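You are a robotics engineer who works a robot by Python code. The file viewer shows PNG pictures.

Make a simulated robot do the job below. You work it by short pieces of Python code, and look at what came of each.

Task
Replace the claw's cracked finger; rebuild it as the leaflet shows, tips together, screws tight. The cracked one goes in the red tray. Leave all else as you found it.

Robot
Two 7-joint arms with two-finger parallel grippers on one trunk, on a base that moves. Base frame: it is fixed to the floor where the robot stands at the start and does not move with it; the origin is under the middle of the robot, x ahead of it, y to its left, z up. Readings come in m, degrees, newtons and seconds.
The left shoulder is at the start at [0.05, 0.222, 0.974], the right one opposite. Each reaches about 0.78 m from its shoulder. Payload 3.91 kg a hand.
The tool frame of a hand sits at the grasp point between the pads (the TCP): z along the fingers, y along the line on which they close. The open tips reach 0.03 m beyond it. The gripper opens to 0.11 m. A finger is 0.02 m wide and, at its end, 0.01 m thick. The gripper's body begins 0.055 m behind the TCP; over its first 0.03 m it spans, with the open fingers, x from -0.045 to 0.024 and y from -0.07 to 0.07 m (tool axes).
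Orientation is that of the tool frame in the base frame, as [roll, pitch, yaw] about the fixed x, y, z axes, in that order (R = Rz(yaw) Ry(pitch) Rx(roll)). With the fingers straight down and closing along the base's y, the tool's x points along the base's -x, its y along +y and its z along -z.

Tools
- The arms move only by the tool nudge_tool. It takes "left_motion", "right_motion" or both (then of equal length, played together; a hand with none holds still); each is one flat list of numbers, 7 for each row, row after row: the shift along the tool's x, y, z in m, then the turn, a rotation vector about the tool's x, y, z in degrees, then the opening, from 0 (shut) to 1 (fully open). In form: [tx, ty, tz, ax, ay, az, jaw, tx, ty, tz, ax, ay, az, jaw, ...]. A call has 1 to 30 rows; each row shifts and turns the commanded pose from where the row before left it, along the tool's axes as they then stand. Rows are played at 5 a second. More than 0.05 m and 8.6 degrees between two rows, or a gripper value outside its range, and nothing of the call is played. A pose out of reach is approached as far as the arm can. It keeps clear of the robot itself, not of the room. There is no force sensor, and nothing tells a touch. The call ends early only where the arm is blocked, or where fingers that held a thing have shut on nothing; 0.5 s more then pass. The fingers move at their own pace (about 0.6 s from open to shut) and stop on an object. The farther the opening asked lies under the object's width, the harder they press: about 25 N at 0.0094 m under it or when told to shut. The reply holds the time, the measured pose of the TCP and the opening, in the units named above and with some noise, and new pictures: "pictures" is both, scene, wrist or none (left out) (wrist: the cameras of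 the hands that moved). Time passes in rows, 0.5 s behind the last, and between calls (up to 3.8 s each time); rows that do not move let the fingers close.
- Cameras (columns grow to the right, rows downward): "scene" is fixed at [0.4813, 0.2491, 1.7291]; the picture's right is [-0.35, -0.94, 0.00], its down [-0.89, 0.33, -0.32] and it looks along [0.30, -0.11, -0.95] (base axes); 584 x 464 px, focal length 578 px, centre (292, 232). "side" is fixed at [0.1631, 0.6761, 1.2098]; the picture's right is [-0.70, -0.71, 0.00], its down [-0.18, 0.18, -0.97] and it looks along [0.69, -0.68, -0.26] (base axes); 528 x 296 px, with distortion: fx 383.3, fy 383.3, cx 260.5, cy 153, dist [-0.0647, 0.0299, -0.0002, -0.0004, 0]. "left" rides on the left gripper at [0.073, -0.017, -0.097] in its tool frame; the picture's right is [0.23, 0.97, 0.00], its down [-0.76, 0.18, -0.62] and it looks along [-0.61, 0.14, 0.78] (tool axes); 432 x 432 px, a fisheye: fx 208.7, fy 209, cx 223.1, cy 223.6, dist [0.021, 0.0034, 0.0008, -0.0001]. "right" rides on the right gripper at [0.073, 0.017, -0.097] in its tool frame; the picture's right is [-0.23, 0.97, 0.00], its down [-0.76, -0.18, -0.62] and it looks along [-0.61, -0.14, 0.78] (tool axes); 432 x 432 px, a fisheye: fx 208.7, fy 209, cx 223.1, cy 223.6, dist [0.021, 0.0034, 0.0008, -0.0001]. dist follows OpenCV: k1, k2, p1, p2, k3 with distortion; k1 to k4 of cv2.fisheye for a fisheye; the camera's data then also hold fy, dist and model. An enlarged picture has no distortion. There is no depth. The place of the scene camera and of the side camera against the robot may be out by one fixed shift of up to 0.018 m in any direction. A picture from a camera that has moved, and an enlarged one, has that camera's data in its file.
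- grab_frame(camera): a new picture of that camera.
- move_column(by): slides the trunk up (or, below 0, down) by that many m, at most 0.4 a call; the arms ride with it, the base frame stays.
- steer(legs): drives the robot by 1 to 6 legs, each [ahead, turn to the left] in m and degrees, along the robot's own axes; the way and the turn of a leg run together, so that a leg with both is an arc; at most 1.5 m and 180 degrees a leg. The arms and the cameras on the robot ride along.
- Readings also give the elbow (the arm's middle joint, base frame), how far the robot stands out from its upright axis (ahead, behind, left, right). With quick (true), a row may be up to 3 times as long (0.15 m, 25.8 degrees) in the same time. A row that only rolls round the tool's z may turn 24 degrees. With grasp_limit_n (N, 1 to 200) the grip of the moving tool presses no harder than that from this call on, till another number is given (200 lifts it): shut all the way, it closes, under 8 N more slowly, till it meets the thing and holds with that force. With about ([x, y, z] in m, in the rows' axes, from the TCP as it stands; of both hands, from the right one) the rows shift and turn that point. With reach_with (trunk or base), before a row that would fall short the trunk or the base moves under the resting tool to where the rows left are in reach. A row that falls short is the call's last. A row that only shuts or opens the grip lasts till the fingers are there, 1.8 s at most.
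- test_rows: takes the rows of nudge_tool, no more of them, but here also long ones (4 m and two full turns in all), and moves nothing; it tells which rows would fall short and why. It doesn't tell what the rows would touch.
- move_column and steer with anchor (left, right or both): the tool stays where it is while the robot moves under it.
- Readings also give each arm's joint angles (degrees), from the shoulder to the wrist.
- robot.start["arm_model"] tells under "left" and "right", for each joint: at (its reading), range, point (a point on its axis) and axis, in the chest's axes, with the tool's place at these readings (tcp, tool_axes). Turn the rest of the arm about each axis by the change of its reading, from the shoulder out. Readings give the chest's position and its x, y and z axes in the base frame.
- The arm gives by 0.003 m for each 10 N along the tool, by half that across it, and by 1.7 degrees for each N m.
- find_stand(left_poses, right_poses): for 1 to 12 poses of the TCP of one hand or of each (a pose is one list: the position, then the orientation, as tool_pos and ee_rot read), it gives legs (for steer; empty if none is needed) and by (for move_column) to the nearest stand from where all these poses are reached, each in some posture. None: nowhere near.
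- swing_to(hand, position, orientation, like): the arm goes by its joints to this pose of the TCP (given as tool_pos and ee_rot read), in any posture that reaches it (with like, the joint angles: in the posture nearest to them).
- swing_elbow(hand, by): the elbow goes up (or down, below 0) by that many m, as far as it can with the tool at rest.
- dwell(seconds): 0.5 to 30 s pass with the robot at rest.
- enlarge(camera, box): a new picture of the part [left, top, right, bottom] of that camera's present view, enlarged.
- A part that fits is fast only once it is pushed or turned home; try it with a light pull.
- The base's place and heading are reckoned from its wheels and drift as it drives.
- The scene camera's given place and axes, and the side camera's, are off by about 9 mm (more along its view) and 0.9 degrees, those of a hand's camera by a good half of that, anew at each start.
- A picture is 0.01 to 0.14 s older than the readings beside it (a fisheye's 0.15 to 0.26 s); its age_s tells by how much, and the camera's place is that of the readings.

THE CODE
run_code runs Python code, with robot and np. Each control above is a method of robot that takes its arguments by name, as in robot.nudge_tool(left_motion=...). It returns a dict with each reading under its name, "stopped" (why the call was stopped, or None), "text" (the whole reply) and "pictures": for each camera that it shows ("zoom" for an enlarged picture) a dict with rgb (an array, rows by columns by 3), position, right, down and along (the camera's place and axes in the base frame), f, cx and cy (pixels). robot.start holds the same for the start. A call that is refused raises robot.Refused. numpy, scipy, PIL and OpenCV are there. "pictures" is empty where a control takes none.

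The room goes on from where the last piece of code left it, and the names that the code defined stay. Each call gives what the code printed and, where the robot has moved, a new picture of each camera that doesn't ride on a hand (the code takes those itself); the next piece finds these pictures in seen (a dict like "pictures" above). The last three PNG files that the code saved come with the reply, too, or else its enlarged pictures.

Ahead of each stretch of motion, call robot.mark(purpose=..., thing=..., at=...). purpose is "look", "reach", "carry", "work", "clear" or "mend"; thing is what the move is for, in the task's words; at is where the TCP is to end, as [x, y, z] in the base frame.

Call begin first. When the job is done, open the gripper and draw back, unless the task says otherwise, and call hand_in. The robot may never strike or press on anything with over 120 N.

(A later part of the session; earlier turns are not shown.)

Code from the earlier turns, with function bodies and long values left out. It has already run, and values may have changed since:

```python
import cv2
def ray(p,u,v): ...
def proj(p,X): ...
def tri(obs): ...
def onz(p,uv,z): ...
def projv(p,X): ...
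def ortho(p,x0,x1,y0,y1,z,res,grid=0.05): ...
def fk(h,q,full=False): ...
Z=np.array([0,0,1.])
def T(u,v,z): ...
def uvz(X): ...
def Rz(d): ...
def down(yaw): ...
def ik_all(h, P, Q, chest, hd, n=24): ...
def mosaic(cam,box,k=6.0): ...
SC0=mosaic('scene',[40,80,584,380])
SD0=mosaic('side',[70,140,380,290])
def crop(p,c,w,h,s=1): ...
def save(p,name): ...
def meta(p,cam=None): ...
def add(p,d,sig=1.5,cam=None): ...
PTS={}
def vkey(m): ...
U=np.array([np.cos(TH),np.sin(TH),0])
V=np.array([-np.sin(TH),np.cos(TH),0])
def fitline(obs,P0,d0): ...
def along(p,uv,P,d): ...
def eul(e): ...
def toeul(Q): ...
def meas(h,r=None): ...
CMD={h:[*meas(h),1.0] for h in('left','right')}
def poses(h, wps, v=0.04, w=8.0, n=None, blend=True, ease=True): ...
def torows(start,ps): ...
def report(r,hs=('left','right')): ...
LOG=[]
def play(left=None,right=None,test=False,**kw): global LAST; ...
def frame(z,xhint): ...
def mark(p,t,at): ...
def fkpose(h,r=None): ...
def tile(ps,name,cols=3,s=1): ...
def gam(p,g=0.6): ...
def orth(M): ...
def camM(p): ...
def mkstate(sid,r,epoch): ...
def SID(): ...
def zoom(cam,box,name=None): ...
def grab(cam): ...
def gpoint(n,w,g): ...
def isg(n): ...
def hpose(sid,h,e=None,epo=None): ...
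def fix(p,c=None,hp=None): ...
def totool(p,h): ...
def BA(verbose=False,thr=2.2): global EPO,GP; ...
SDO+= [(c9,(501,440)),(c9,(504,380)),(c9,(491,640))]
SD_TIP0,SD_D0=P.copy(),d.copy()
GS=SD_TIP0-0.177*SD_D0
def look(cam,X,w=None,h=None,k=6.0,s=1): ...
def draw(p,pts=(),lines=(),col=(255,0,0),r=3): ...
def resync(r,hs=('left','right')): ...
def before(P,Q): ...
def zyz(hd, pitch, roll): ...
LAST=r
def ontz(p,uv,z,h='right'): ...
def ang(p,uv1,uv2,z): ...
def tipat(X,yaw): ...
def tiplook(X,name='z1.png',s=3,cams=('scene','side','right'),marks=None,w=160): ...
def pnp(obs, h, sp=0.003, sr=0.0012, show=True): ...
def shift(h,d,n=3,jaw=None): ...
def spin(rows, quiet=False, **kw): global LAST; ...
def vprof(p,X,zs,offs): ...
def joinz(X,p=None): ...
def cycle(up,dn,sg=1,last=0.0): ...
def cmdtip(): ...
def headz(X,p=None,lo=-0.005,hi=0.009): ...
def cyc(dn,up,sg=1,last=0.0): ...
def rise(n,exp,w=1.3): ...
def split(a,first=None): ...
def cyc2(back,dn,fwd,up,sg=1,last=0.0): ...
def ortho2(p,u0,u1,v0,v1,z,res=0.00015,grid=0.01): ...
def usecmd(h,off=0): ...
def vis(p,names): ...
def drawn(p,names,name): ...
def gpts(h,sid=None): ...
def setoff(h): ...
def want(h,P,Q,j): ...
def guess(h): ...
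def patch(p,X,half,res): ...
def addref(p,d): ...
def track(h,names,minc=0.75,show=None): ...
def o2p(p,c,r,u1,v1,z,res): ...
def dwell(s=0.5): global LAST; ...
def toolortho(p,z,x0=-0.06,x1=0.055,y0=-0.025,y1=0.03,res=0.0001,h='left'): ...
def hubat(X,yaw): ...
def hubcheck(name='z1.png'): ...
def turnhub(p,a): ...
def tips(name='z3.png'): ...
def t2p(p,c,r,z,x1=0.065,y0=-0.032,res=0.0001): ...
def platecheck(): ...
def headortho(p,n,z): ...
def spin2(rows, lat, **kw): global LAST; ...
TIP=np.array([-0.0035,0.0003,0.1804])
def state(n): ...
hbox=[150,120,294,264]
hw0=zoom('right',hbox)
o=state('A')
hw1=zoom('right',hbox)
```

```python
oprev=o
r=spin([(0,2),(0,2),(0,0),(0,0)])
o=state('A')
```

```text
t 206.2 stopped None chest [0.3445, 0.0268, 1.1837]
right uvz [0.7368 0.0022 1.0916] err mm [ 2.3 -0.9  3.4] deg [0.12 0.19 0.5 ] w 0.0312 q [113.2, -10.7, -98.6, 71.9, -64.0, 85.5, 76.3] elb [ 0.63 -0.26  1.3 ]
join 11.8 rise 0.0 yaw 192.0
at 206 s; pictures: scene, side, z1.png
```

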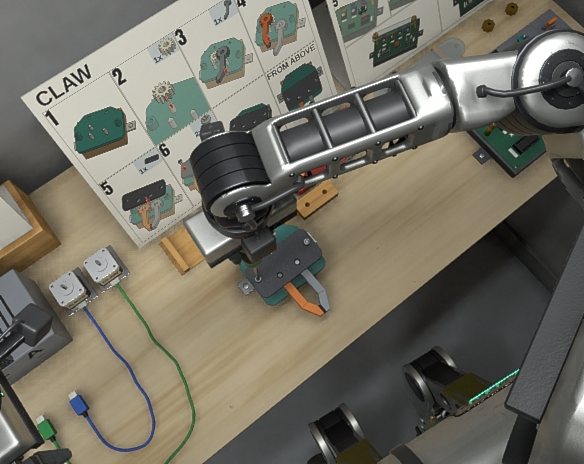

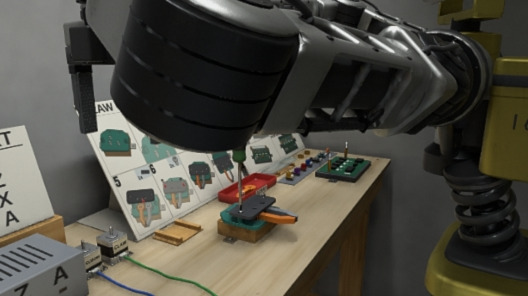

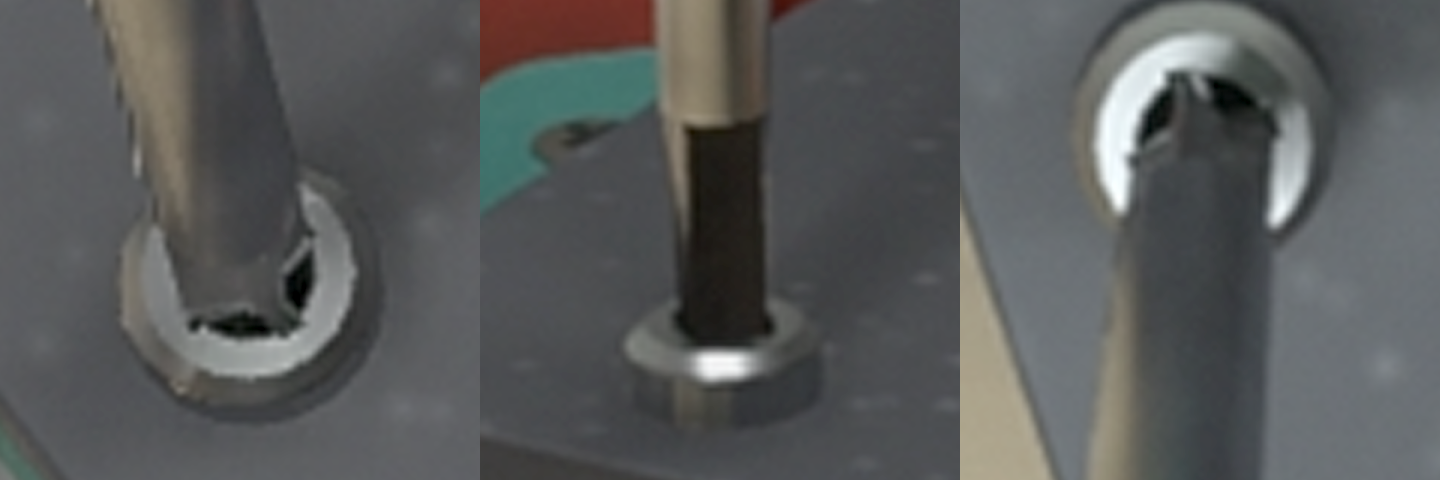

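```python
print('engaged tip in tool',ontz(o[2],(243,143),0.1772))
off=cmdtip()-PTS['A']; print(uvz(off)*1000); OFFR=T(0.0006,0.0003,0.0022)
A_,B_=PTS['A']+OFFR,PTS['B']+OFFR
tg=tipat(B_+0.007*Z,434)
mark('reach','right screw',tg[0])
P0,Q0,_=CMD['right']
ps=[[P0+0.005*Z,Q0,0],[P0+0.011*Z,Q0,0]]
sv=CMD['right']; CMD['right']=ps[-1]
ps+=poses('right',[tipat(A_+0.011*Z-0.004*V,215),tipat((A_+B_)/2+0.015*Z,315),tipat(B_+0.013*Z,415),tg],v=0.012,w=18); CMD['right']=sv
ps+=[ps[-1]]*2
r=play(right=ps,quick=True)
o=tiplook(PTS['B']+0.010*Z,marks=[PTS['B']+0.004*Z,PTS['B']+0.007*Z,PTS['B']+0.0227*Z],w=110,s=4.5)
pa=look('scene',PTS['A']); tile([headortho(SC0,'A',0.9139),headortho(pa,'A',0.9139)],'z2.png',2)
print(rise('A',0,0.8),rise('B',4.0))
```

```text
engaged tip in tool [-0.0041  0.0009  0.1772]
[ 1.2356  0.5654 -6.1333]
t 210.3 stopped None chest [0.3432, 0.0277, 1.1827]
right uvz [ 0.7306 -0.0931  1.1016] err mm [ 2.3 -0.9 -1.9] deg [-0.  -0.   0.6] w 0.0312 q [99.0, 7.4, -79.8, 89.8, -80.9, 101.3, -161.5] elb [ 0.64 -0.36  1.23]
0.1 4.1
at 210 s; pictures: scene, side, z1.png, z2.png
```

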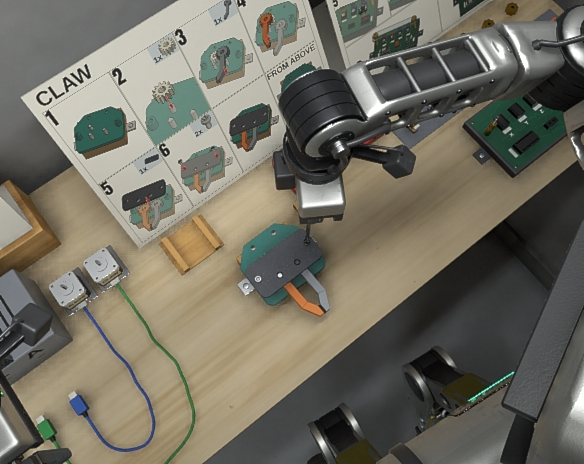

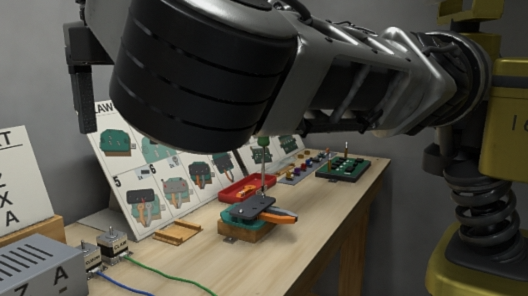

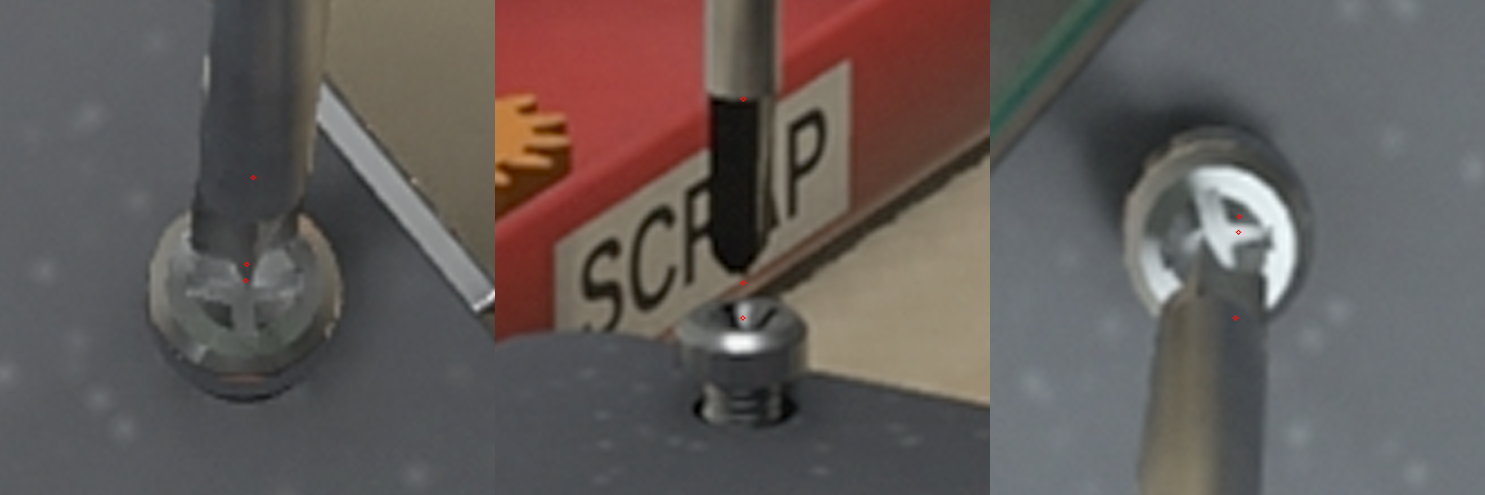

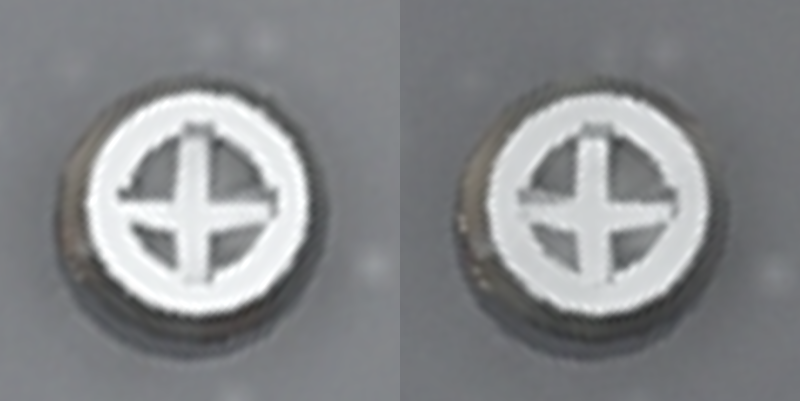

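```python
def vpatch(p,X,hw,z0,z1,res=0.0001):
    f=fix(p); rt=np.cross(X-f['position'],Z); rt/=np.linalg.norm(rt)
    uv=projv(f,X+np.arange(z1,z0,-res)[:,None,None]*Z+np.arange(-hw,hw,res)[None,:,None]*rt).astype(np.float32)
    return cv2.remap(p['rgb'],uv[...,0],uv[...,1],cv2.INTER_CUBIC)
def vshift(p0,p1,X,hw,z0,z1):
    a=vpatch(p0,X,hw,z0,z1,0.00005).astype(np.float32); b=vpatch(p1,X,hw+0.001,z0-0.001,z1+0.001,0.00005).astype(np.float32)
    m=cv2.matchTemplate(cv2.GaussianBlur(b,(0,0),5),cv2.GaussianBlur(a,(0,0),5),cv2.TM_CCOEFF_NORMED); i,j=np.unravel_index(m.argmax(),m.shape)
    di=(m[i-1,j]-m[i+1,j])/(2*(m[i-1,j]-2*m[i,j]+m[i+1,j])) if 0<i<m.shape[0]-1 else 0
    return 'up %.3f right %.2f ncc %.2f'%(-(i+di-20)*0.05,(j-20)*0.05,m.max())
for k in range(3):
    p=look('side',PTS['A']+0.01*U*k)
    print('A',vshift(SD0,p,PTS['A'],0.0058,-0.0062,0.002),'| cs1',vshift(SD0,p,PTS['cs1'],0.005,-0.003,0.003),'| wood',vshift(SD0,p,PTS['wb'],0.005,-0.005,0.005))
tile([dict(rgb=vpatch(q,PTS['A'],0.009,-0.009,0.005,0.00003)) for q in(SD0,p)],'z1.png',2)
```

```text
A up -0.009 right 0.00 ncc 0.99 | cs1 up -0.003 right 0.10 ncc 0.98 | wood up 0.055 right -0.10 ncc 1.00
A up 0.027 right 0.05 ncc 0.99 | cs1 up 0.055 right 0.15 ncc 0.98 | wood up 0.201 right -0.05 ncc 1.00
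A up -0.022 right 0.05 ncc 0.99 | cs1 up -0.011 right 0.10 ncc 0.99 | wood up 0.093 right -0.10 ncc 1.00
at 210 s; pictures: z1.png
```

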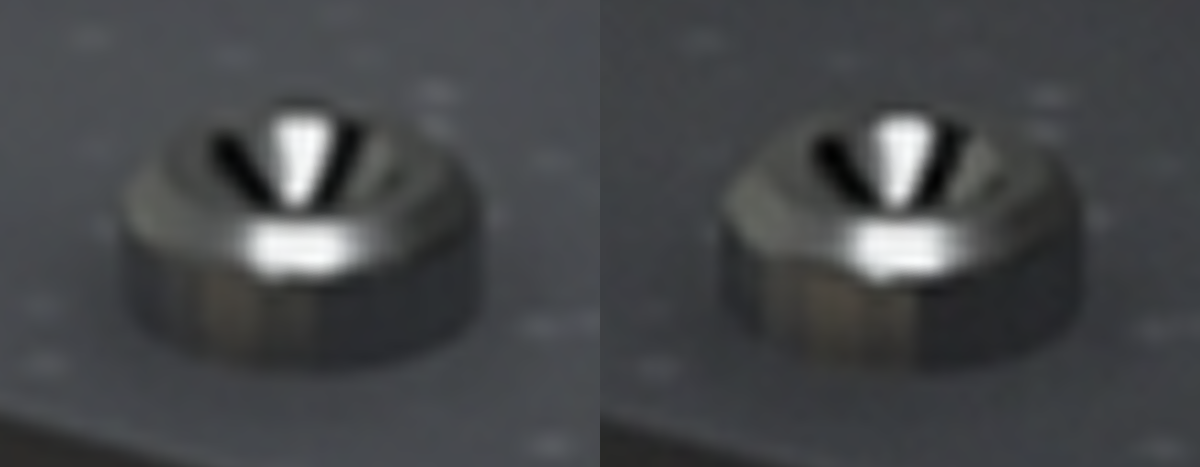

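```python
mark('work','right screw',CMD['right'][0]-0.0135*Z)
RB=4.1
r=spin([(3,0),(3,0),(2.2,0),(1.0,-2),(0.3,-7),(0,-14)]+[(0,-a) for a in split(264)]+[(0.3,-8),(-3.8,0),(-3.8,0)],quiet=True)
def rep(n,x): print('rise',x,'cmd tip',(cmdtip()-PTS[n])*1000,LAST['right_joint angles'][6],LAST['right_gripper_width'],'gap',round(joinz(PTS[n])-14.75-x,2))
x=rise('B',RB-0.5); rep('B',x); ok=RB-x>0.4; RB=x
while ok and RB>1.1 and not r['stopped']:
    r=spin(cyc2(278,7.6,278,7.25,-1,0.4),quiet=True)
    x=rise('B',RB-0.6,1.0); rep('B',x); ok=abs(RB-x-0.75)<0.17; RB=x
o=tiplook(PTS['B']+0.005*Z,marks=[PTS['B']],w=110,s=4.5)
```

```text
rise 3.3 cmd tip [0.4857 0.4627 7.    ] 126.8 0.0312 gap 2.35
rise 2.55 cmd tip [0.4857 0.4627 6.25  ] 127.7 0.0312 gap 0.95
rise 1.8 cmd tip [0.4857 0.4627 5.5   ] 128.5 0.0312 gap 1.75
rise 1.0 cmd tip [0.4857 0.4627 4.75  ] 126.8 0.0312 gap 1.65
at 234 s; pictures: scene, side, z1.png
```

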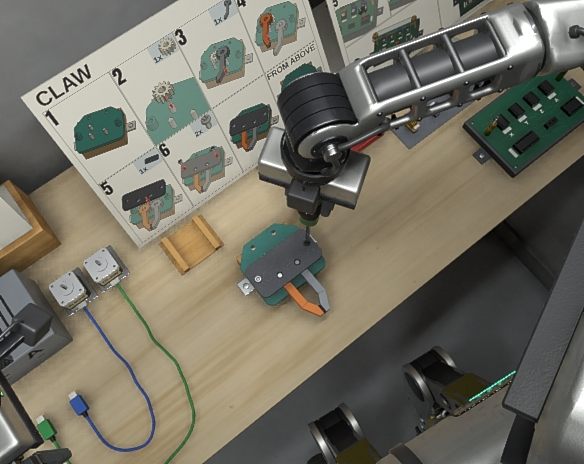

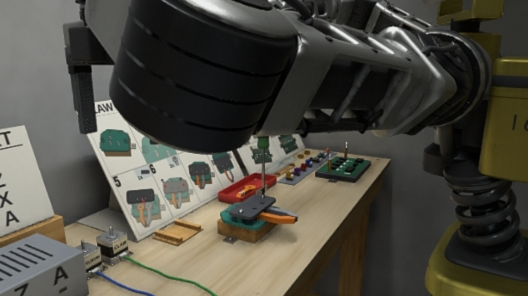

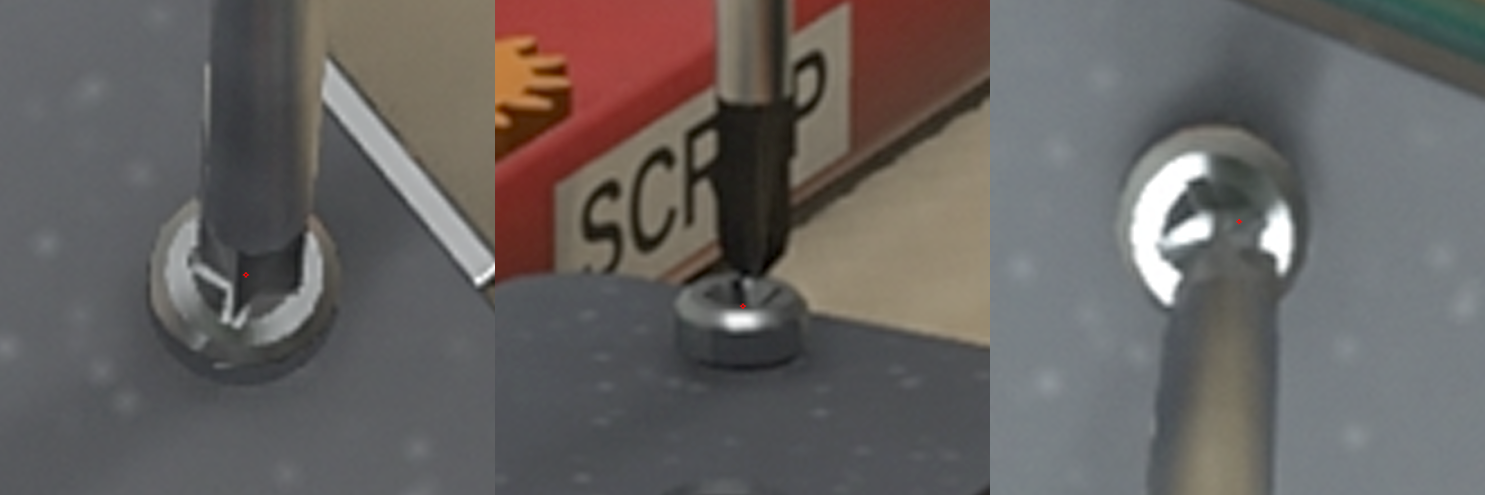

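```python
r=spin(cyc2(278,7.4,278,7.6,-1,0.4),quiet=True)
x=rise('B',RB-0.6,1.0); rep('B',x); ok=abs(RB-x-0.75)<0.17; RB=x
if ok:
    gap=joinz(PTS['B'])-14.75; dn=gap+3.2+4.0
    r=spin([(0,a) for a in split(186)]+[(dn*0.35,0),(dn*0.4,-1),(dn*0.25,-4),(0,-10),(0,-15),(0,-15),(0,-15),(0,-14),(0,-12),(0,-10),(0.3,-8),(0.2,-6),(0,-5),(0,-4),(0,0),(0,0)])
o=state('B')
```

```text
rise 0.35 cmd tip [0.4857 0.4627 4.55  ] 126.9 0.0312 gap 3.0
t 245.0 stopped None chest [0.3431, 0.0264, 1.184]
right uvz [ 0.7343 -0.0872  1.0914] err mm [0.9 1.1 3.6] deg [-0.51  0.01  2.  ] w 0.0312 q [108.7, 6.5, -93.3, 88.4, -71.6, 90.0, 62.2] elb [ 0.64 -0.35  1.28]
join 11.8 rise 0.05 yaw 206.0
at 245 s; pictures: scene, side, z1.png
```

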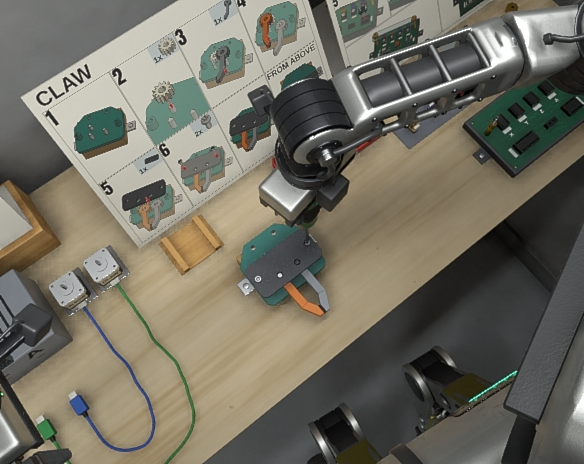

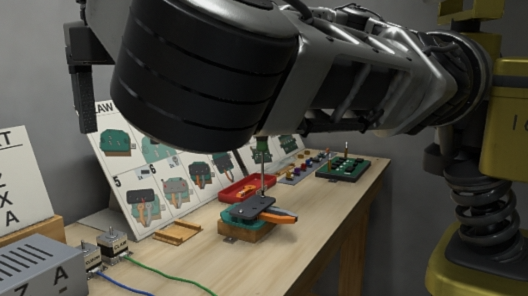

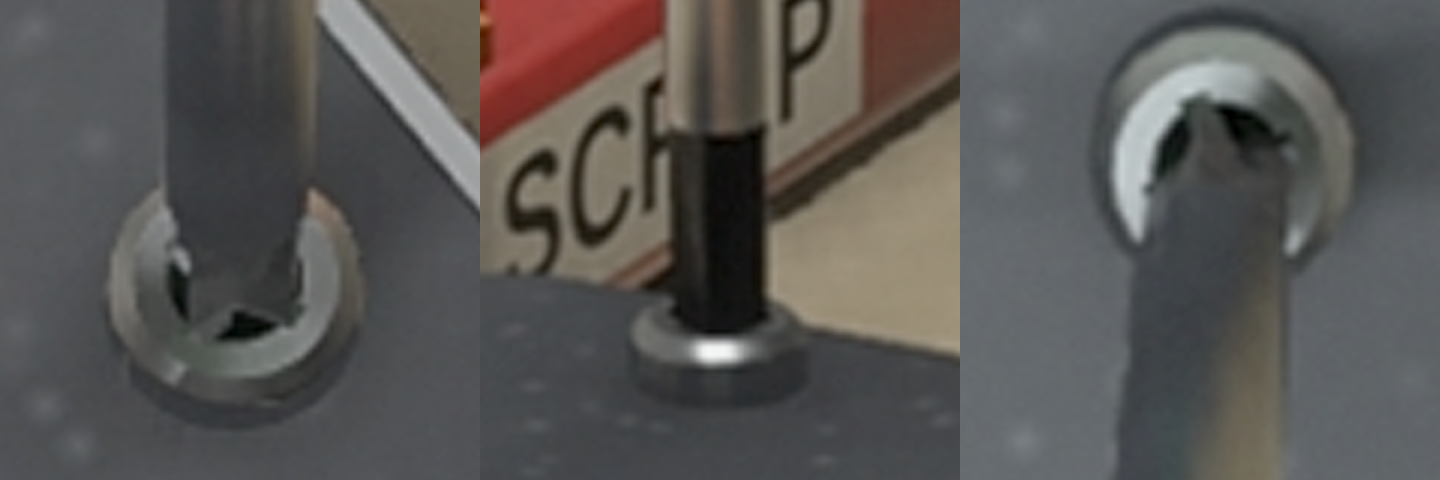

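```python
r=spin([(0.2,-4),(0,-4),(0,-4),(0,-3),(0,-3),(0,0),(0,0)])
o=state('B')
r=spin([(0,2),(0,2),(-5,0),(-7,0),(-7,0)])
pb=look('scene',PTS['B']); p=look('side',PTS['B'])
print('B',vshift(SD0,p,PTS['B'],0.0058,-0.0062,0.002),'| cs1',vshift(SD0,p,PTS['cs1'],0.005,-0.003,0.003),'| A',vshift(SD0,p,PTS['A'],0.0058,-0.0062,0.002))
guess('right'); pw=look('right',PTS['B'])
tile([headortho(SC0,'B',0.9139),headortho(pb,'B',0.9139),headortho(pw,'B',0.9139)],'z2.png',3)
tips()
```

```text
t 246.5 stopped None chest [0.343, 0.0263, 1.184]
right uvz [ 0.7358 -0.0888  1.0919] err mm [2.3 0.6 4.3] deg [-0.18  0.13  2.6 ] w 0.0312 q [109.6, 6.9, -94.6, 88.3, -70.3, 88.8, 78.6] elb [ 0.63 -0.36  1.28]
join 11.95 rise 0.05 yaw 188.0
t 247.8 stopped None chest [0.3436, 0.0265, 1.1839]
right uvz [ 0.7344 -0.0899  1.1045] err mm [ 0.9 -0.8 -2.1] deg [0.11 0.09 0.8 ] w 0.0312 q [110.7, 7.2, -93.3, 87.9, -69.3, 90.2, 76.3] elb [ 0.63 -0.36  1.29]
B up -0.009 right 0.05 ncc 0.99 | cs1 up 0.053 right 0.10 ncc 0.98 | A up 0.047 right 0.00 ncc 0.99
at 248 s; pictures: scene, side, z1.png, z2.png, z3.png
```

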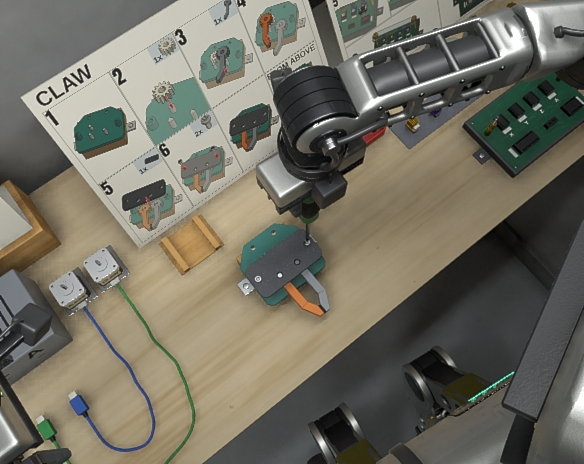

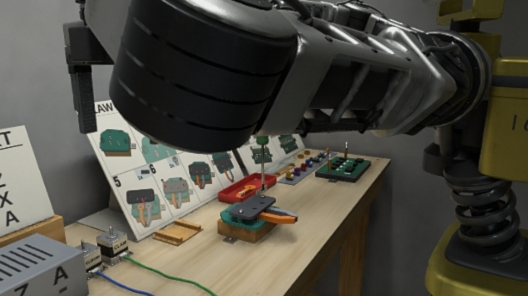

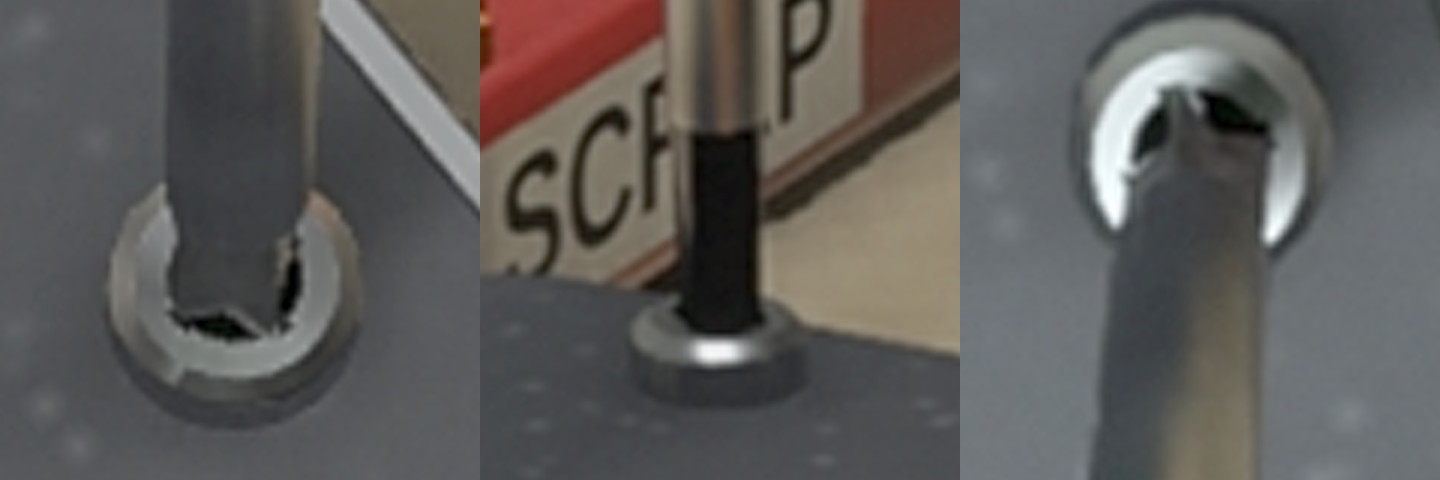

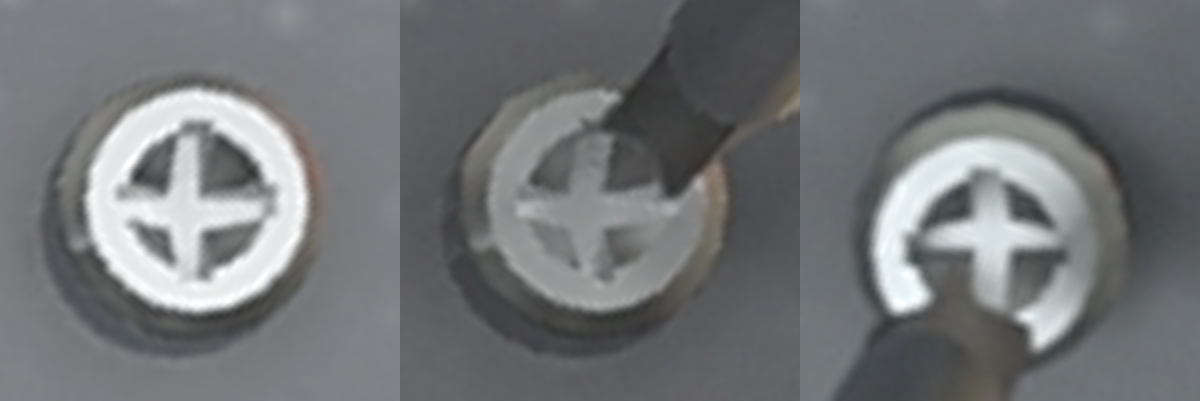

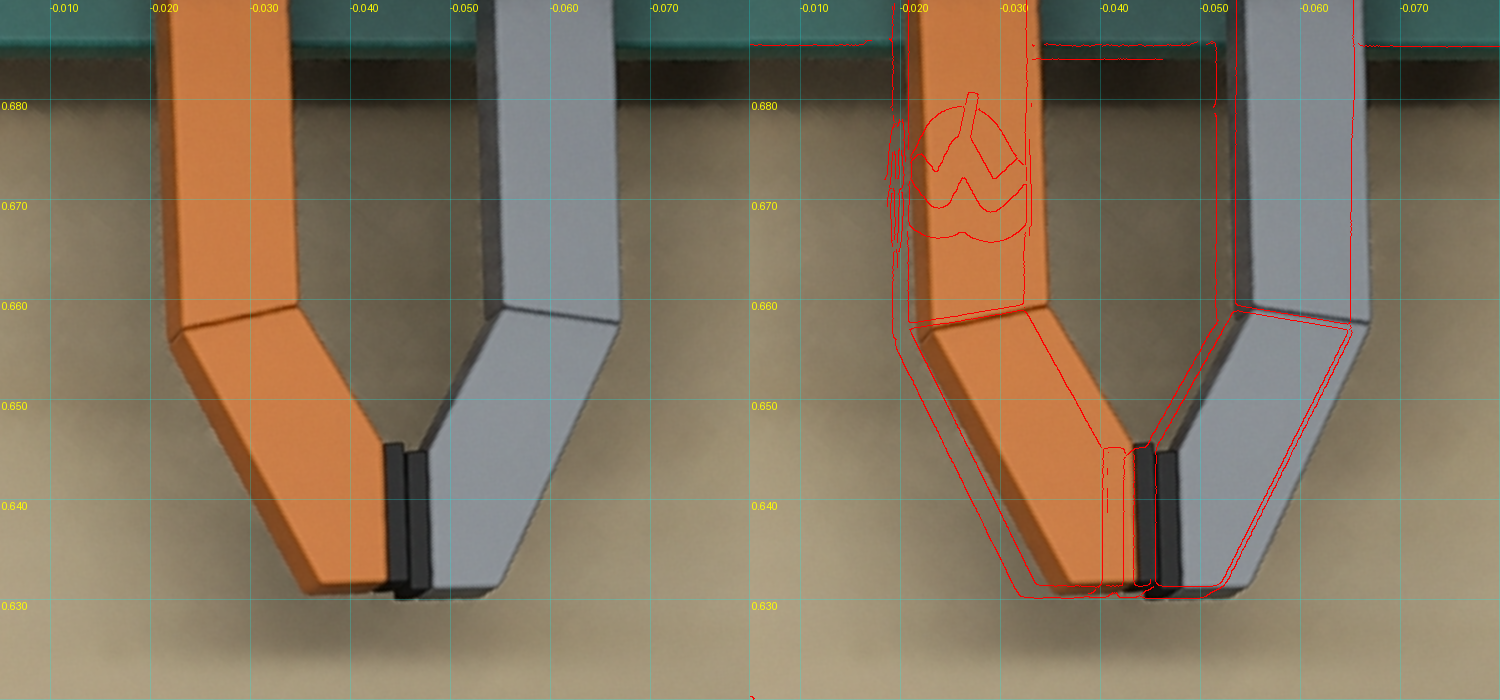

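```python
P0,Q0,_=CMD['right']
print(uvz(GS),np.degrees(np.arctan2(SD_D0[1],SD_D0[0])))
Pf,d,res=fitline(SDO,PTS['sdtip'],SD_D0); GS2=Pf-0.1795*d; print('orig tip',uvz(Pf),'grip',uvz(GS2),np.degrees(np.arctan2(d[1],d[0])),np.degrees(np.arcsin(d[2])),uvz(hpose(3,'right')[0]))
def back_path(H,zend=0.03,bulge=0.0):
    Pe=GS2+zend*Z; wps=[]
    for s in np.linspace(0.1,1,10):
        hd=H+(19.35-H)*s; pit=90+(2.5-90)*s; roll=(H-12)*(1-s)
        P=P0+(Pe-P0)*s; P[2]=Pe[2]+(P0[2]-Pe[2])*np.sin(np.radians(90*(1-s)))+0.03*np.sin(np.pi*s); P+=bulge*np.sin(np.pi*s)*V
        wps.append((P,zyz(hd,pit,roll),0))
    return poses('right',wps,w=7)
for H in(12,-30,60):
    ps=back_path(H); print('H',H); play(right=ps,test=True)
print(robot.find_stand(right_poses=[[float(x) for x in list(GS2)+list(toeul(zyz(19.35,2.5,0)))]])['text'])
```

```text
[ 0.6185 -0.272   0.8676] 19.35206239487772
orig tip [ 0.7971 -0.2659  0.8558] grip [ 0.6181 -0.2728  0.8665] 19.268236122860504 -3.4157189455813812 [ 0.6189 -0.2728  0.8673]
H 12
15 rows: right hand would fall short: row 8, 9, 10, 11, 12, 13, 14, 15 (row 8: joint 4 at its end (1 is at the shoulder); short by 0.005 m and 1.0 degrees; another posture of the arm reaches the last pose; with reach_with the robot looks for a place from which the rows are in reach)
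H -30
16 rows: right hand would fall short: row 10, 11, 12, 13, 14, 15, 16 (row 10: joint 4 at its end (1 is at the shoulder); short by 0.022 m and 6.0 degrees; another posture of the arm reaches the last pose; with reach_with the robot looks for a place from which the rows are in reach)
H 60
16 rows: right hand would fall short: row 8, 9, 10, 11, 12, 13, 14, 15, 16 (row 8: joint 4 at its end (1 is at the shoulder); short by 0.012 m and 3.0 degrees; another posture of the arm reaches the last pose; with reach_with the robot looks for a place from which the rows are in reach)
legs: []
by: 0.0
at 248 s; pictures: scene, side
```

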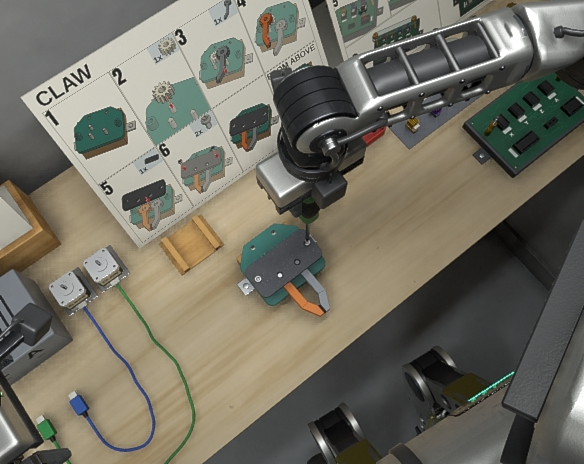

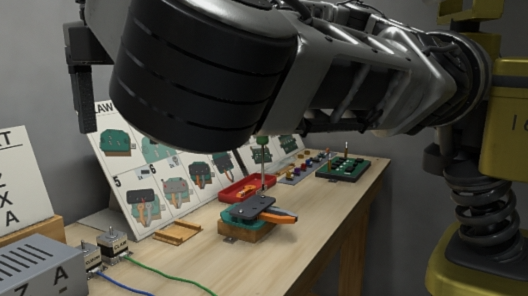

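```python
TIPF=Pf.copy()
def arc(H,back=0,zend=0.025,ub=0.0,zb=0.02):
    sh=Rz(9)@[back,0,0]; T0=P0+Q0@TIP; Te=TIPF+zend*Z+sh; wps=[]
    for s in np.linspace(0.05,1,20):
        hd=H+(19.27-H)*s**2; pit=90+(2.5-90)*s; roll=(H-12)*(1-s**2)*(1-0*s)
        X=T0+(Te-T0)*np.sin(np.pi/2*s); X[2]=T0[2]+(Te[2]-T0[2])*s**2+zb*np.sin(np.pi*s); X=X+ub*np.sin(np.pi*s)*U
        Q=zyz(hd,pit,roll); wps.append((X-Q@TIP,Q,0))
    return poses('right',wps,w=7,v=0.03)
for back,H,ub in[(0,70,0.05),(0,-25,0.07),(0.2,80,0),(0.2,50,0),(0.28,50,0),(0.28,25,0),(0.28,75,0)]:
    print(back,H); play(right=arc(H,back,ub=ub),test=True)
```

```text
0 70
19 rows: right hand would fall short: row 13, 15, 16, 17, 18, 19 (row 13: joint 5 at its end (1 is at the shoulder); short by 0.022 m and 6.0 degrees; another posture of the arm reaches the last pose; with reach_with the robot looks for a place from which the rows are in reach)
0 -25
17 rows: right hand would fall short: row 13, 14, 15, 16, 17 (row 13: joint 3, 6 at its end (1 is at the shoulder); short by 0.007 m and 1.0 degrees; another posture of the arm reaches the last pose; with reach_with the robot looks for a place from which the rows are in reach)
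0.2 80
21 rows: every row is in reach
0.2 50
17 rows: every row is in reach
0.28 50
18 rows: every row is in reach
0.28 25
16 rows: right hand would fall short: row 12, 13, 14, 15, 16 (row 12: joint 5 at its end (1 is at the shoulder); short by 0.021 m and 5.0 degrees; another posture of the arm reaches the last pose; with reach_with the robot looks for a place from which the rows are in reach)
0.28 75
21 rows: every row is in reach
at 248 s; pictures: scene, side
```

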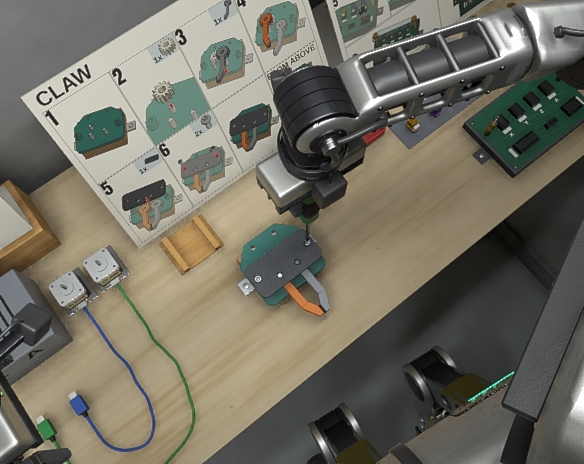

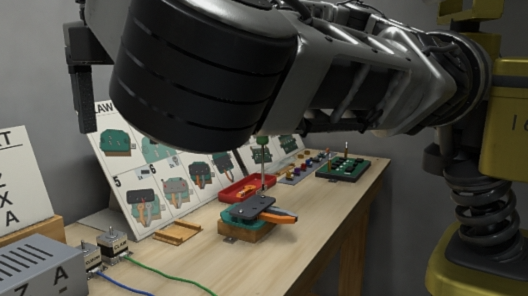

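```python
mark('carry','screwdriver',P0-Rz(9)@[0.24,0,0])
r=robot.steer(legs=[[-0.24,0]]); LAST=r; LOG.append(r); SID(); resync(r); report(r); print(r['robot x, y, heading'])
P0,Q0,_=CMD['right']
ps=arc(55,0,zend=0.02,zb=0.03)
play(right=ps,test=True)
for p in ps: print(uvz(p[0]+p[1]@TIP),uvz(p[0]),[uvz(p[0]+p[1]@[-0.045,y,-0.055]).round(3) for y in(-.07,.07)])
```

```text
t 249.9 stopped None chest [0.1041, -0.013, 1.1834]
left uvz [0.4782 0.3226 1.1483] err mm [-0.1  0.1 -0.2] deg [ 0.07 -0.03  0.01] w 0.1084 q [134.9, 84.5, -106.6, 109.0, -75.9, 115.1, -55.0] elb [0.26 0.45 1.21]
right uvz [ 0.4946 -0.0584  1.1052] err mm [ 0.2  0.2 -0.4] deg [-0.02 -0.01  0.04] w 0.0312 q [110.8, 7.2, -93.2, 87.8, -69.3, 90.2, 76.3] elb [ 0.39 -0.33  1.29]
[0.1028, -0.0143, 8.6]
18 rows: every row is in reach
[ 0.501 -0.065  0.927] [ 0.5    -0.0687  1.1074] [array([0.459, 0.004, 1.163]), array([ 0.448, -0.136,  1.16 ])]
[ 0.5211 -0.0786  0.9306] [ 0.5109 -0.0892  1.1104] [array([ 0.468, -0.019,  1.167]), array([ 0.456, -0.158,  1.157])]
[ 0.5463 -0.0957  0.9349] [ 0.5246 -0.115   1.1129] [array([ 0.478, -0.047,  1.17 ]), array([ 0.467, -0.186,  1.153])]
[ 0.5719 -0.113   0.9387] [ 0.5382 -0.1409  1.1137] [array([ 0.488, -0.076,  1.17 ]), array([ 0.478, -0.214,  1.146])]
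[ 0.5979 -0.1307  0.9418] [ 0.5517 -0.1669  1.1124] [array([ 0.497, -0.105,  1.168]), array([ 0.49 , -0.241,  1.137])]
[ 0.6244 -0.1487  0.9441] [ 0.5649 -0.1927  1.1087] [array([ 0.506, -0.133,  1.163]), array([ 0.502, -0.268,  1.125])]
[ 0.6514 -0.1669  0.9452] [ 0.5777 -0.2181  1.1017] [array([ 0.514, -0.161,  1.153]), array([ 0.513, -0.294,  1.109])]
[ 0.6789 -0.1854  0.9447] [ 0.5896 -0.2422  1.0909] [array([ 0.521, -0.187,  1.137]), array([ 0.525, -0.318,  1.089])]
[ 0.7054 -0.2031  0.9425] [ 0.6001 -0.2637  1.0758] [array([ 0.526, -0.21 ,  1.116]), array([ 0.536, -0.339,  1.064])]
[ 0.7289 -0.219   0.9381] [ 0.6081 -0.2805  1.0572] [array([ 0.531, -0.226,  1.089]), array([ 0.546, -0.355,  1.037])]
[ 0.7486 -0.2324  0.9319] [ 0.6138 -0.292   1.0359] [array([ 0.534, -0.237,  1.058]), array([ 0.553, -0.366,  1.008])]
[ 0.7646 -0.2432  0.9244] [ 0.6173 -0.2983  1.0129] [array([ 0.537, -0.241,  1.025]), array([ 0.558, -0.372,  0.979])]
[ 0.7769 -0.2517  0.9157] [ 0.6191 -0.3001  0.9887] [array([ 0.539, -0.24 ,  0.99 ]), array([ 0.562, -0.373,  0.951])]
[ 0.7859 -0.2579  0.9065] [ 0.6197 -0.2979  0.9641] [array([ 0.542, -0.236,  0.954]), array([ 0.564, -0.37 ,  0.923])]
[ 0.7921 -0.2621  0.8969] [ 0.6194 -0.2925  0.9395] [array([ 0.546, -0.228,  0.919]), array([ 0.565, -0.365,  0.897])]
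[ 0.7957 -0.2646  0.8873] [ 0.6185 -0.2844  0.9154] [array([ 0.551, -0.218,  0.885]), array([ 0.565, -0.357,  0.872])]
[ 0.7969 -0.2657  0.8795] [ 0.6176 -0.2767  0.8965] [array([ 0.555, -0.209,  0.858]), array([ 0.564, -0.349,  0.854])]
[ 0.7971 -0.2659  0.8758] [ 0.6172 -0.2725  0.8872] [array([ 0.558, -0.205,  0.845]), array([ 0.563, -0.345,  0.845])]
at 250 s; pictures: scene, side
```

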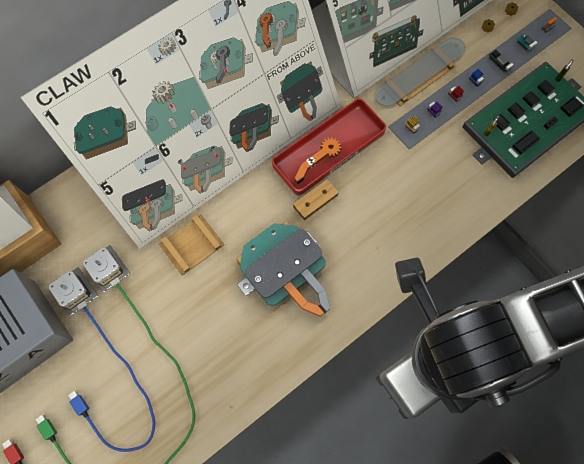

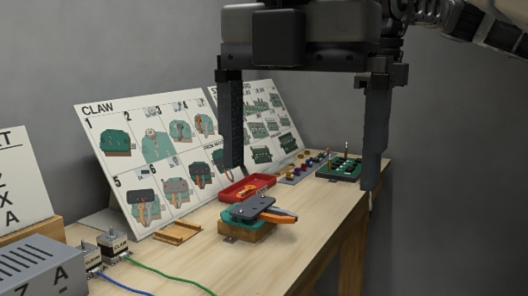

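```python
TIPF=Pf-0.005*U
ps=arc(55,0,zend=0.025,zb=0.03); ps+=[ps[-1]]*2
mark('carry','screwdriver',ps[-1][0]-0.025*Z)
r=play(right=ps)
usecmd('right')
b1=mosaic('right',[110,105,420,215],4); drawn(b1,['mat1','mat2','pbolt','pb1','pb2','pcs','bh1','bh2','bk2','bk3','bk4','knot'],'z1.png')
Pm,Qm=hpose(SID(),'right'); ax=[[Pm-0.027*Qm[:,2],Pm+Qm@TIP]]
a1=look('scene',Pm+0.05*Qm[:,2],190,170); a2=look('side',Pm+0.07*Qm[:,2],130,50,s=1.5)
save(draw(a1,ax[0]),'z2.png'); save(draw(a2,ax[0]),'z3.png')
```

```text
t 255.0 stopped None chest [0.1039, -0.0131, 1.1839]
right uvz [ 0.6129 -0.2738  0.8929] err mm [ 0.7 -1.2  0.7] deg [-0.09  0.4  -0.07] w 0.0312 q [0.5, 1.6, -7.7, 97.1, -163.8, 10.5, -14.5] elb [ 0.13 -0.28  0.89]
{'mat1': (607, 400), 'mat2': (631, 451), 'pbolt': (1046, 503), 'pb1': (973, 501), 'pb2': (1029, 544), 'pcs': (1032, 365), 'bh1': (158, 492), 'bh2': (232, 476), 'bk2': (110, 515), 'bk3': (261, 483), 'bk4': (276, 454), 'knot': (178, 694)}
at 255 s; pictures: scene, side, z1.png, z2.png, z3.png
```

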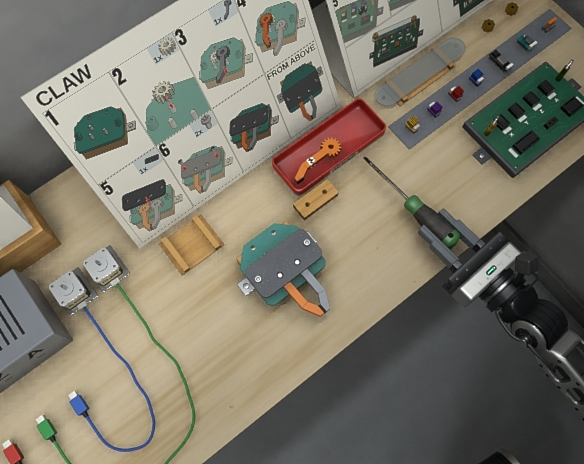

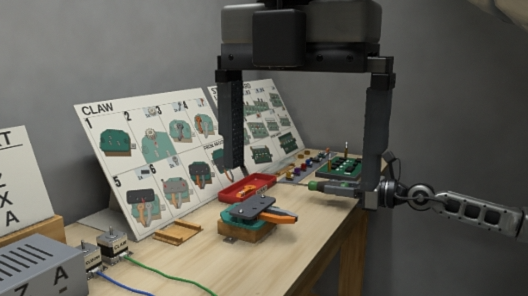

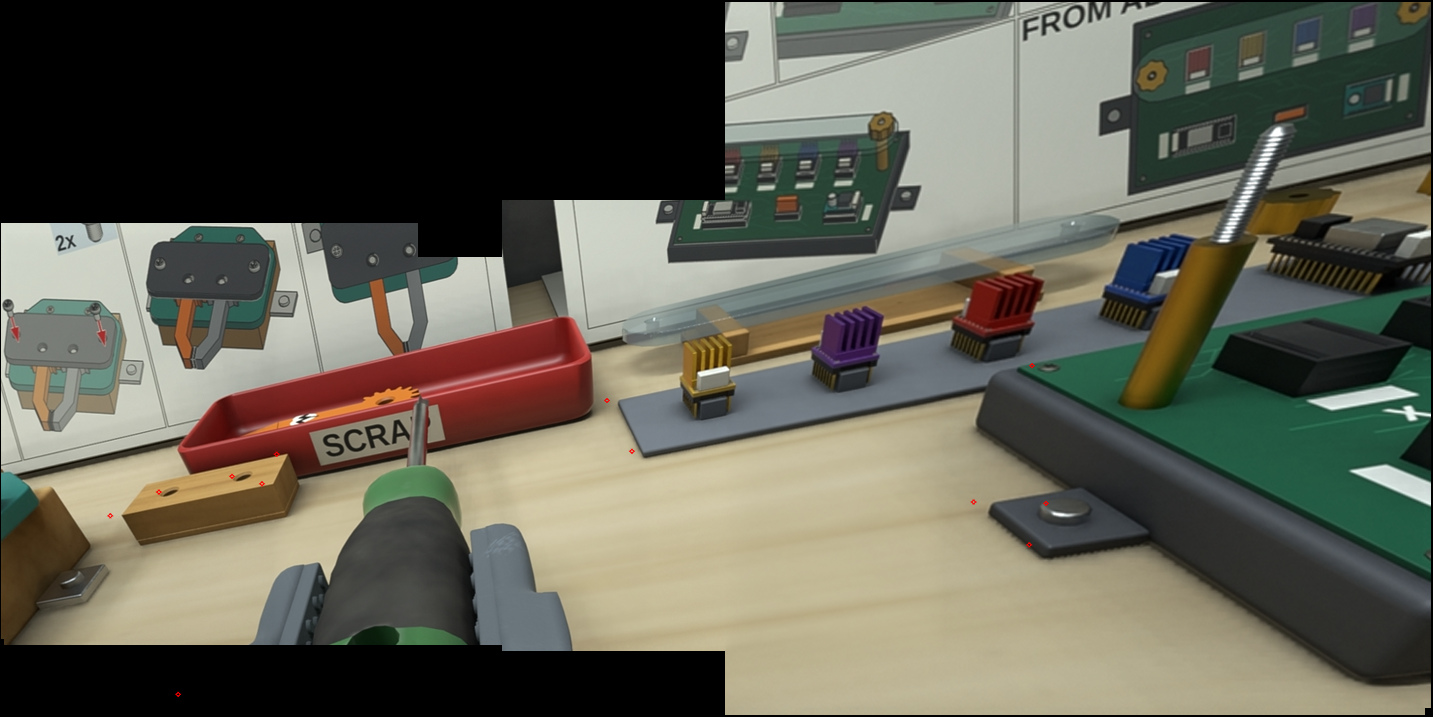

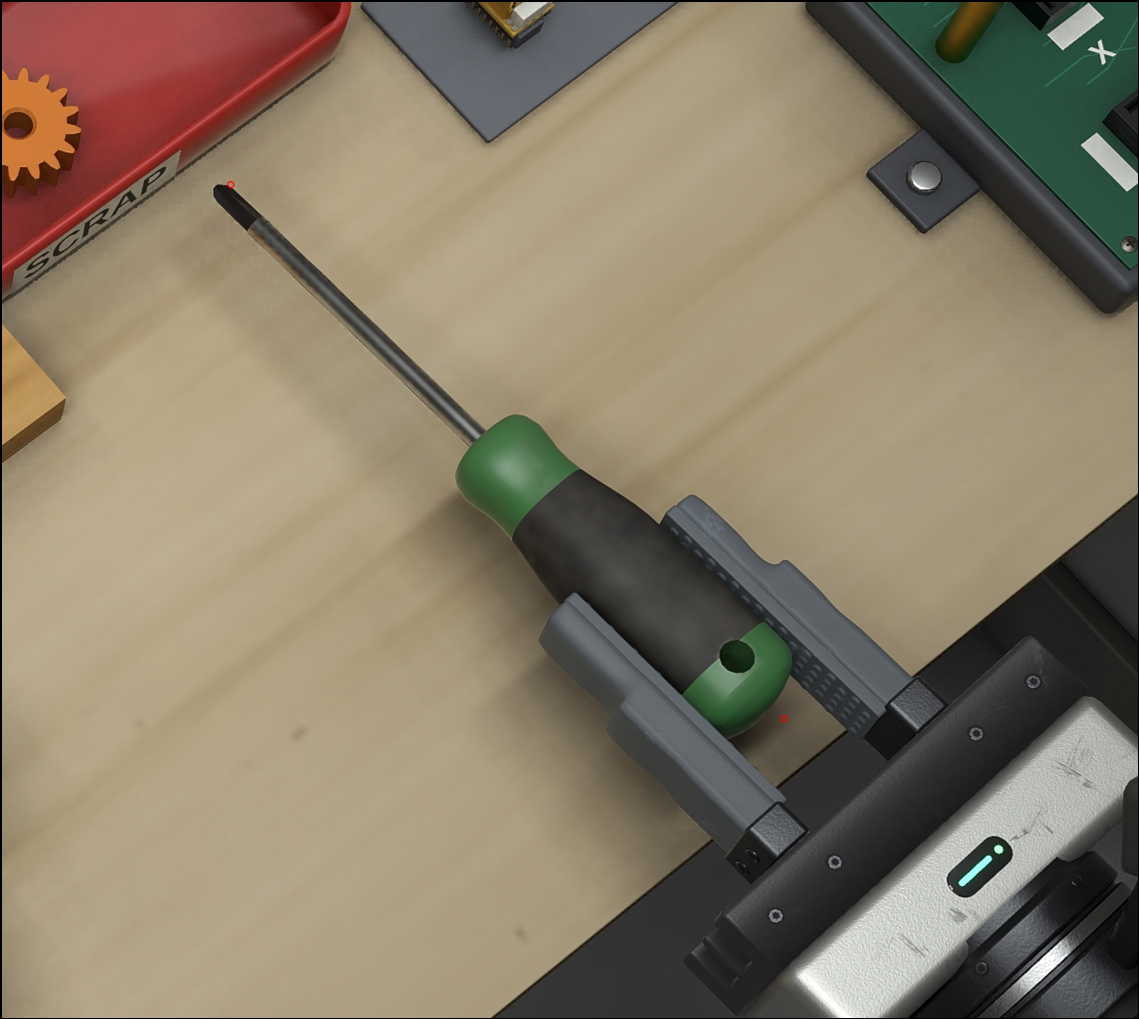

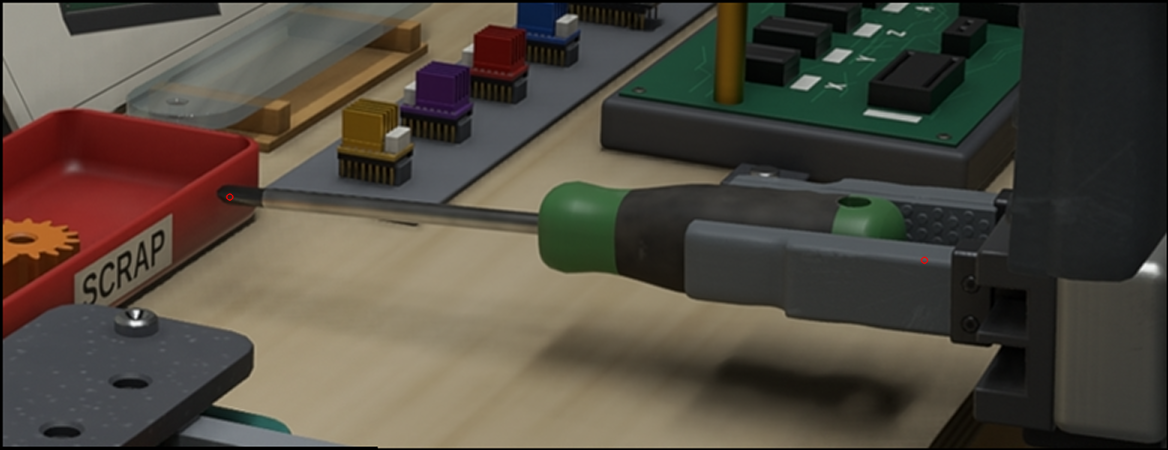

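```python
pnp([(b1,dict(mat1=(619,402),mat2=(643,454),pbolt=(1064,509),pb1=(990,506),pb2=(1046,549),pcs=(1048,367),bh1=(168,492),bh2=(242,476),bk2=(121,515),bk4=(288,455)))],'right',sp=0.006,sr=0.004)
Pm,Qm=hpose(SID(),'right'); Xt,e=tri([(fix(a1),(216,187)),(fix(a2),(218,191))]); print(uvz(Pm),'tip',uvz(Xt),e,Qm.T@(Xt-Pm))
dl=T(0.6175,-0.2728,0.8665)-Pm; print(uvz(dl),'tip will be',uvz(Xt+dl))
P0,Q0,_=CMD['right']
if abs((Xt+dl)[2]-0.8555)<0.004 and np.linalg.norm(dl[:2])<0.01:
    mark('carry','screwdriver',P0+dl)
    r=play(right=[[P0+dl*[min(1,s*1.5),min(1,s*1.5),s],Q0,0] for s in(.15,.4,.65,.82,.93,1,1,1)])
    usecmd('right',Pm-P0)
    a1=look('scene',Pm+dl+0.05*Qm[:,2],190,170); a2=look('side',Pm+dl+0.07*Qm[:,2],130,50,s=1.5)
    a0=crop(SD0,proj(fix(SD0),ray(fix(a2),584,225)[0]+ray(fix(a2),584,225)[1]),1168/(a2['f']/SD0['f']),450/(a2['f']/SD0['f']),a2['f']/SD0['f'])
    tile([a0,a2],'z3.png',1); save(a1,'z2.png')
```

```text
true-cmd mm [0.31 3.37 1.3 ] rot vs cmd deg [-0.14  0.29  0.37] res [-2.3 -0.2  0.7 -1.5 -0.9 -1.9 -0.4 -0.1  1.1  0.6  0.8  3.2  1.8 -0.1  0.5  0.8 -0.4  0.7 -2.  -0.8]
[ 0.6125 -0.2692  0.8935] tip [ 0.7931 -0.2609  0.8828] [0.21, 0.21] [-0.0019 -0.0001  0.1811]
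[ 0.005  -0.0036 -0.027 ] tip will be [ 0.7981 -0.2645  0.8558]
t 257.5 stopped None chest [0.1036, -0.0129, 1.1815]
right uvz [ 0.6178 -0.2769  0.8679] err mm [ 0.6 -0.7  2.7] deg [-0.06 -0.1   0.13] w 0.0312 q [1.7, 3.0, -8.7, 90.7, -154.9, 4.7, -22.0] elb [ 0.14 -0.29  0.89]
at 257 s; pictures: scene, side, z3.png, z2.png
```

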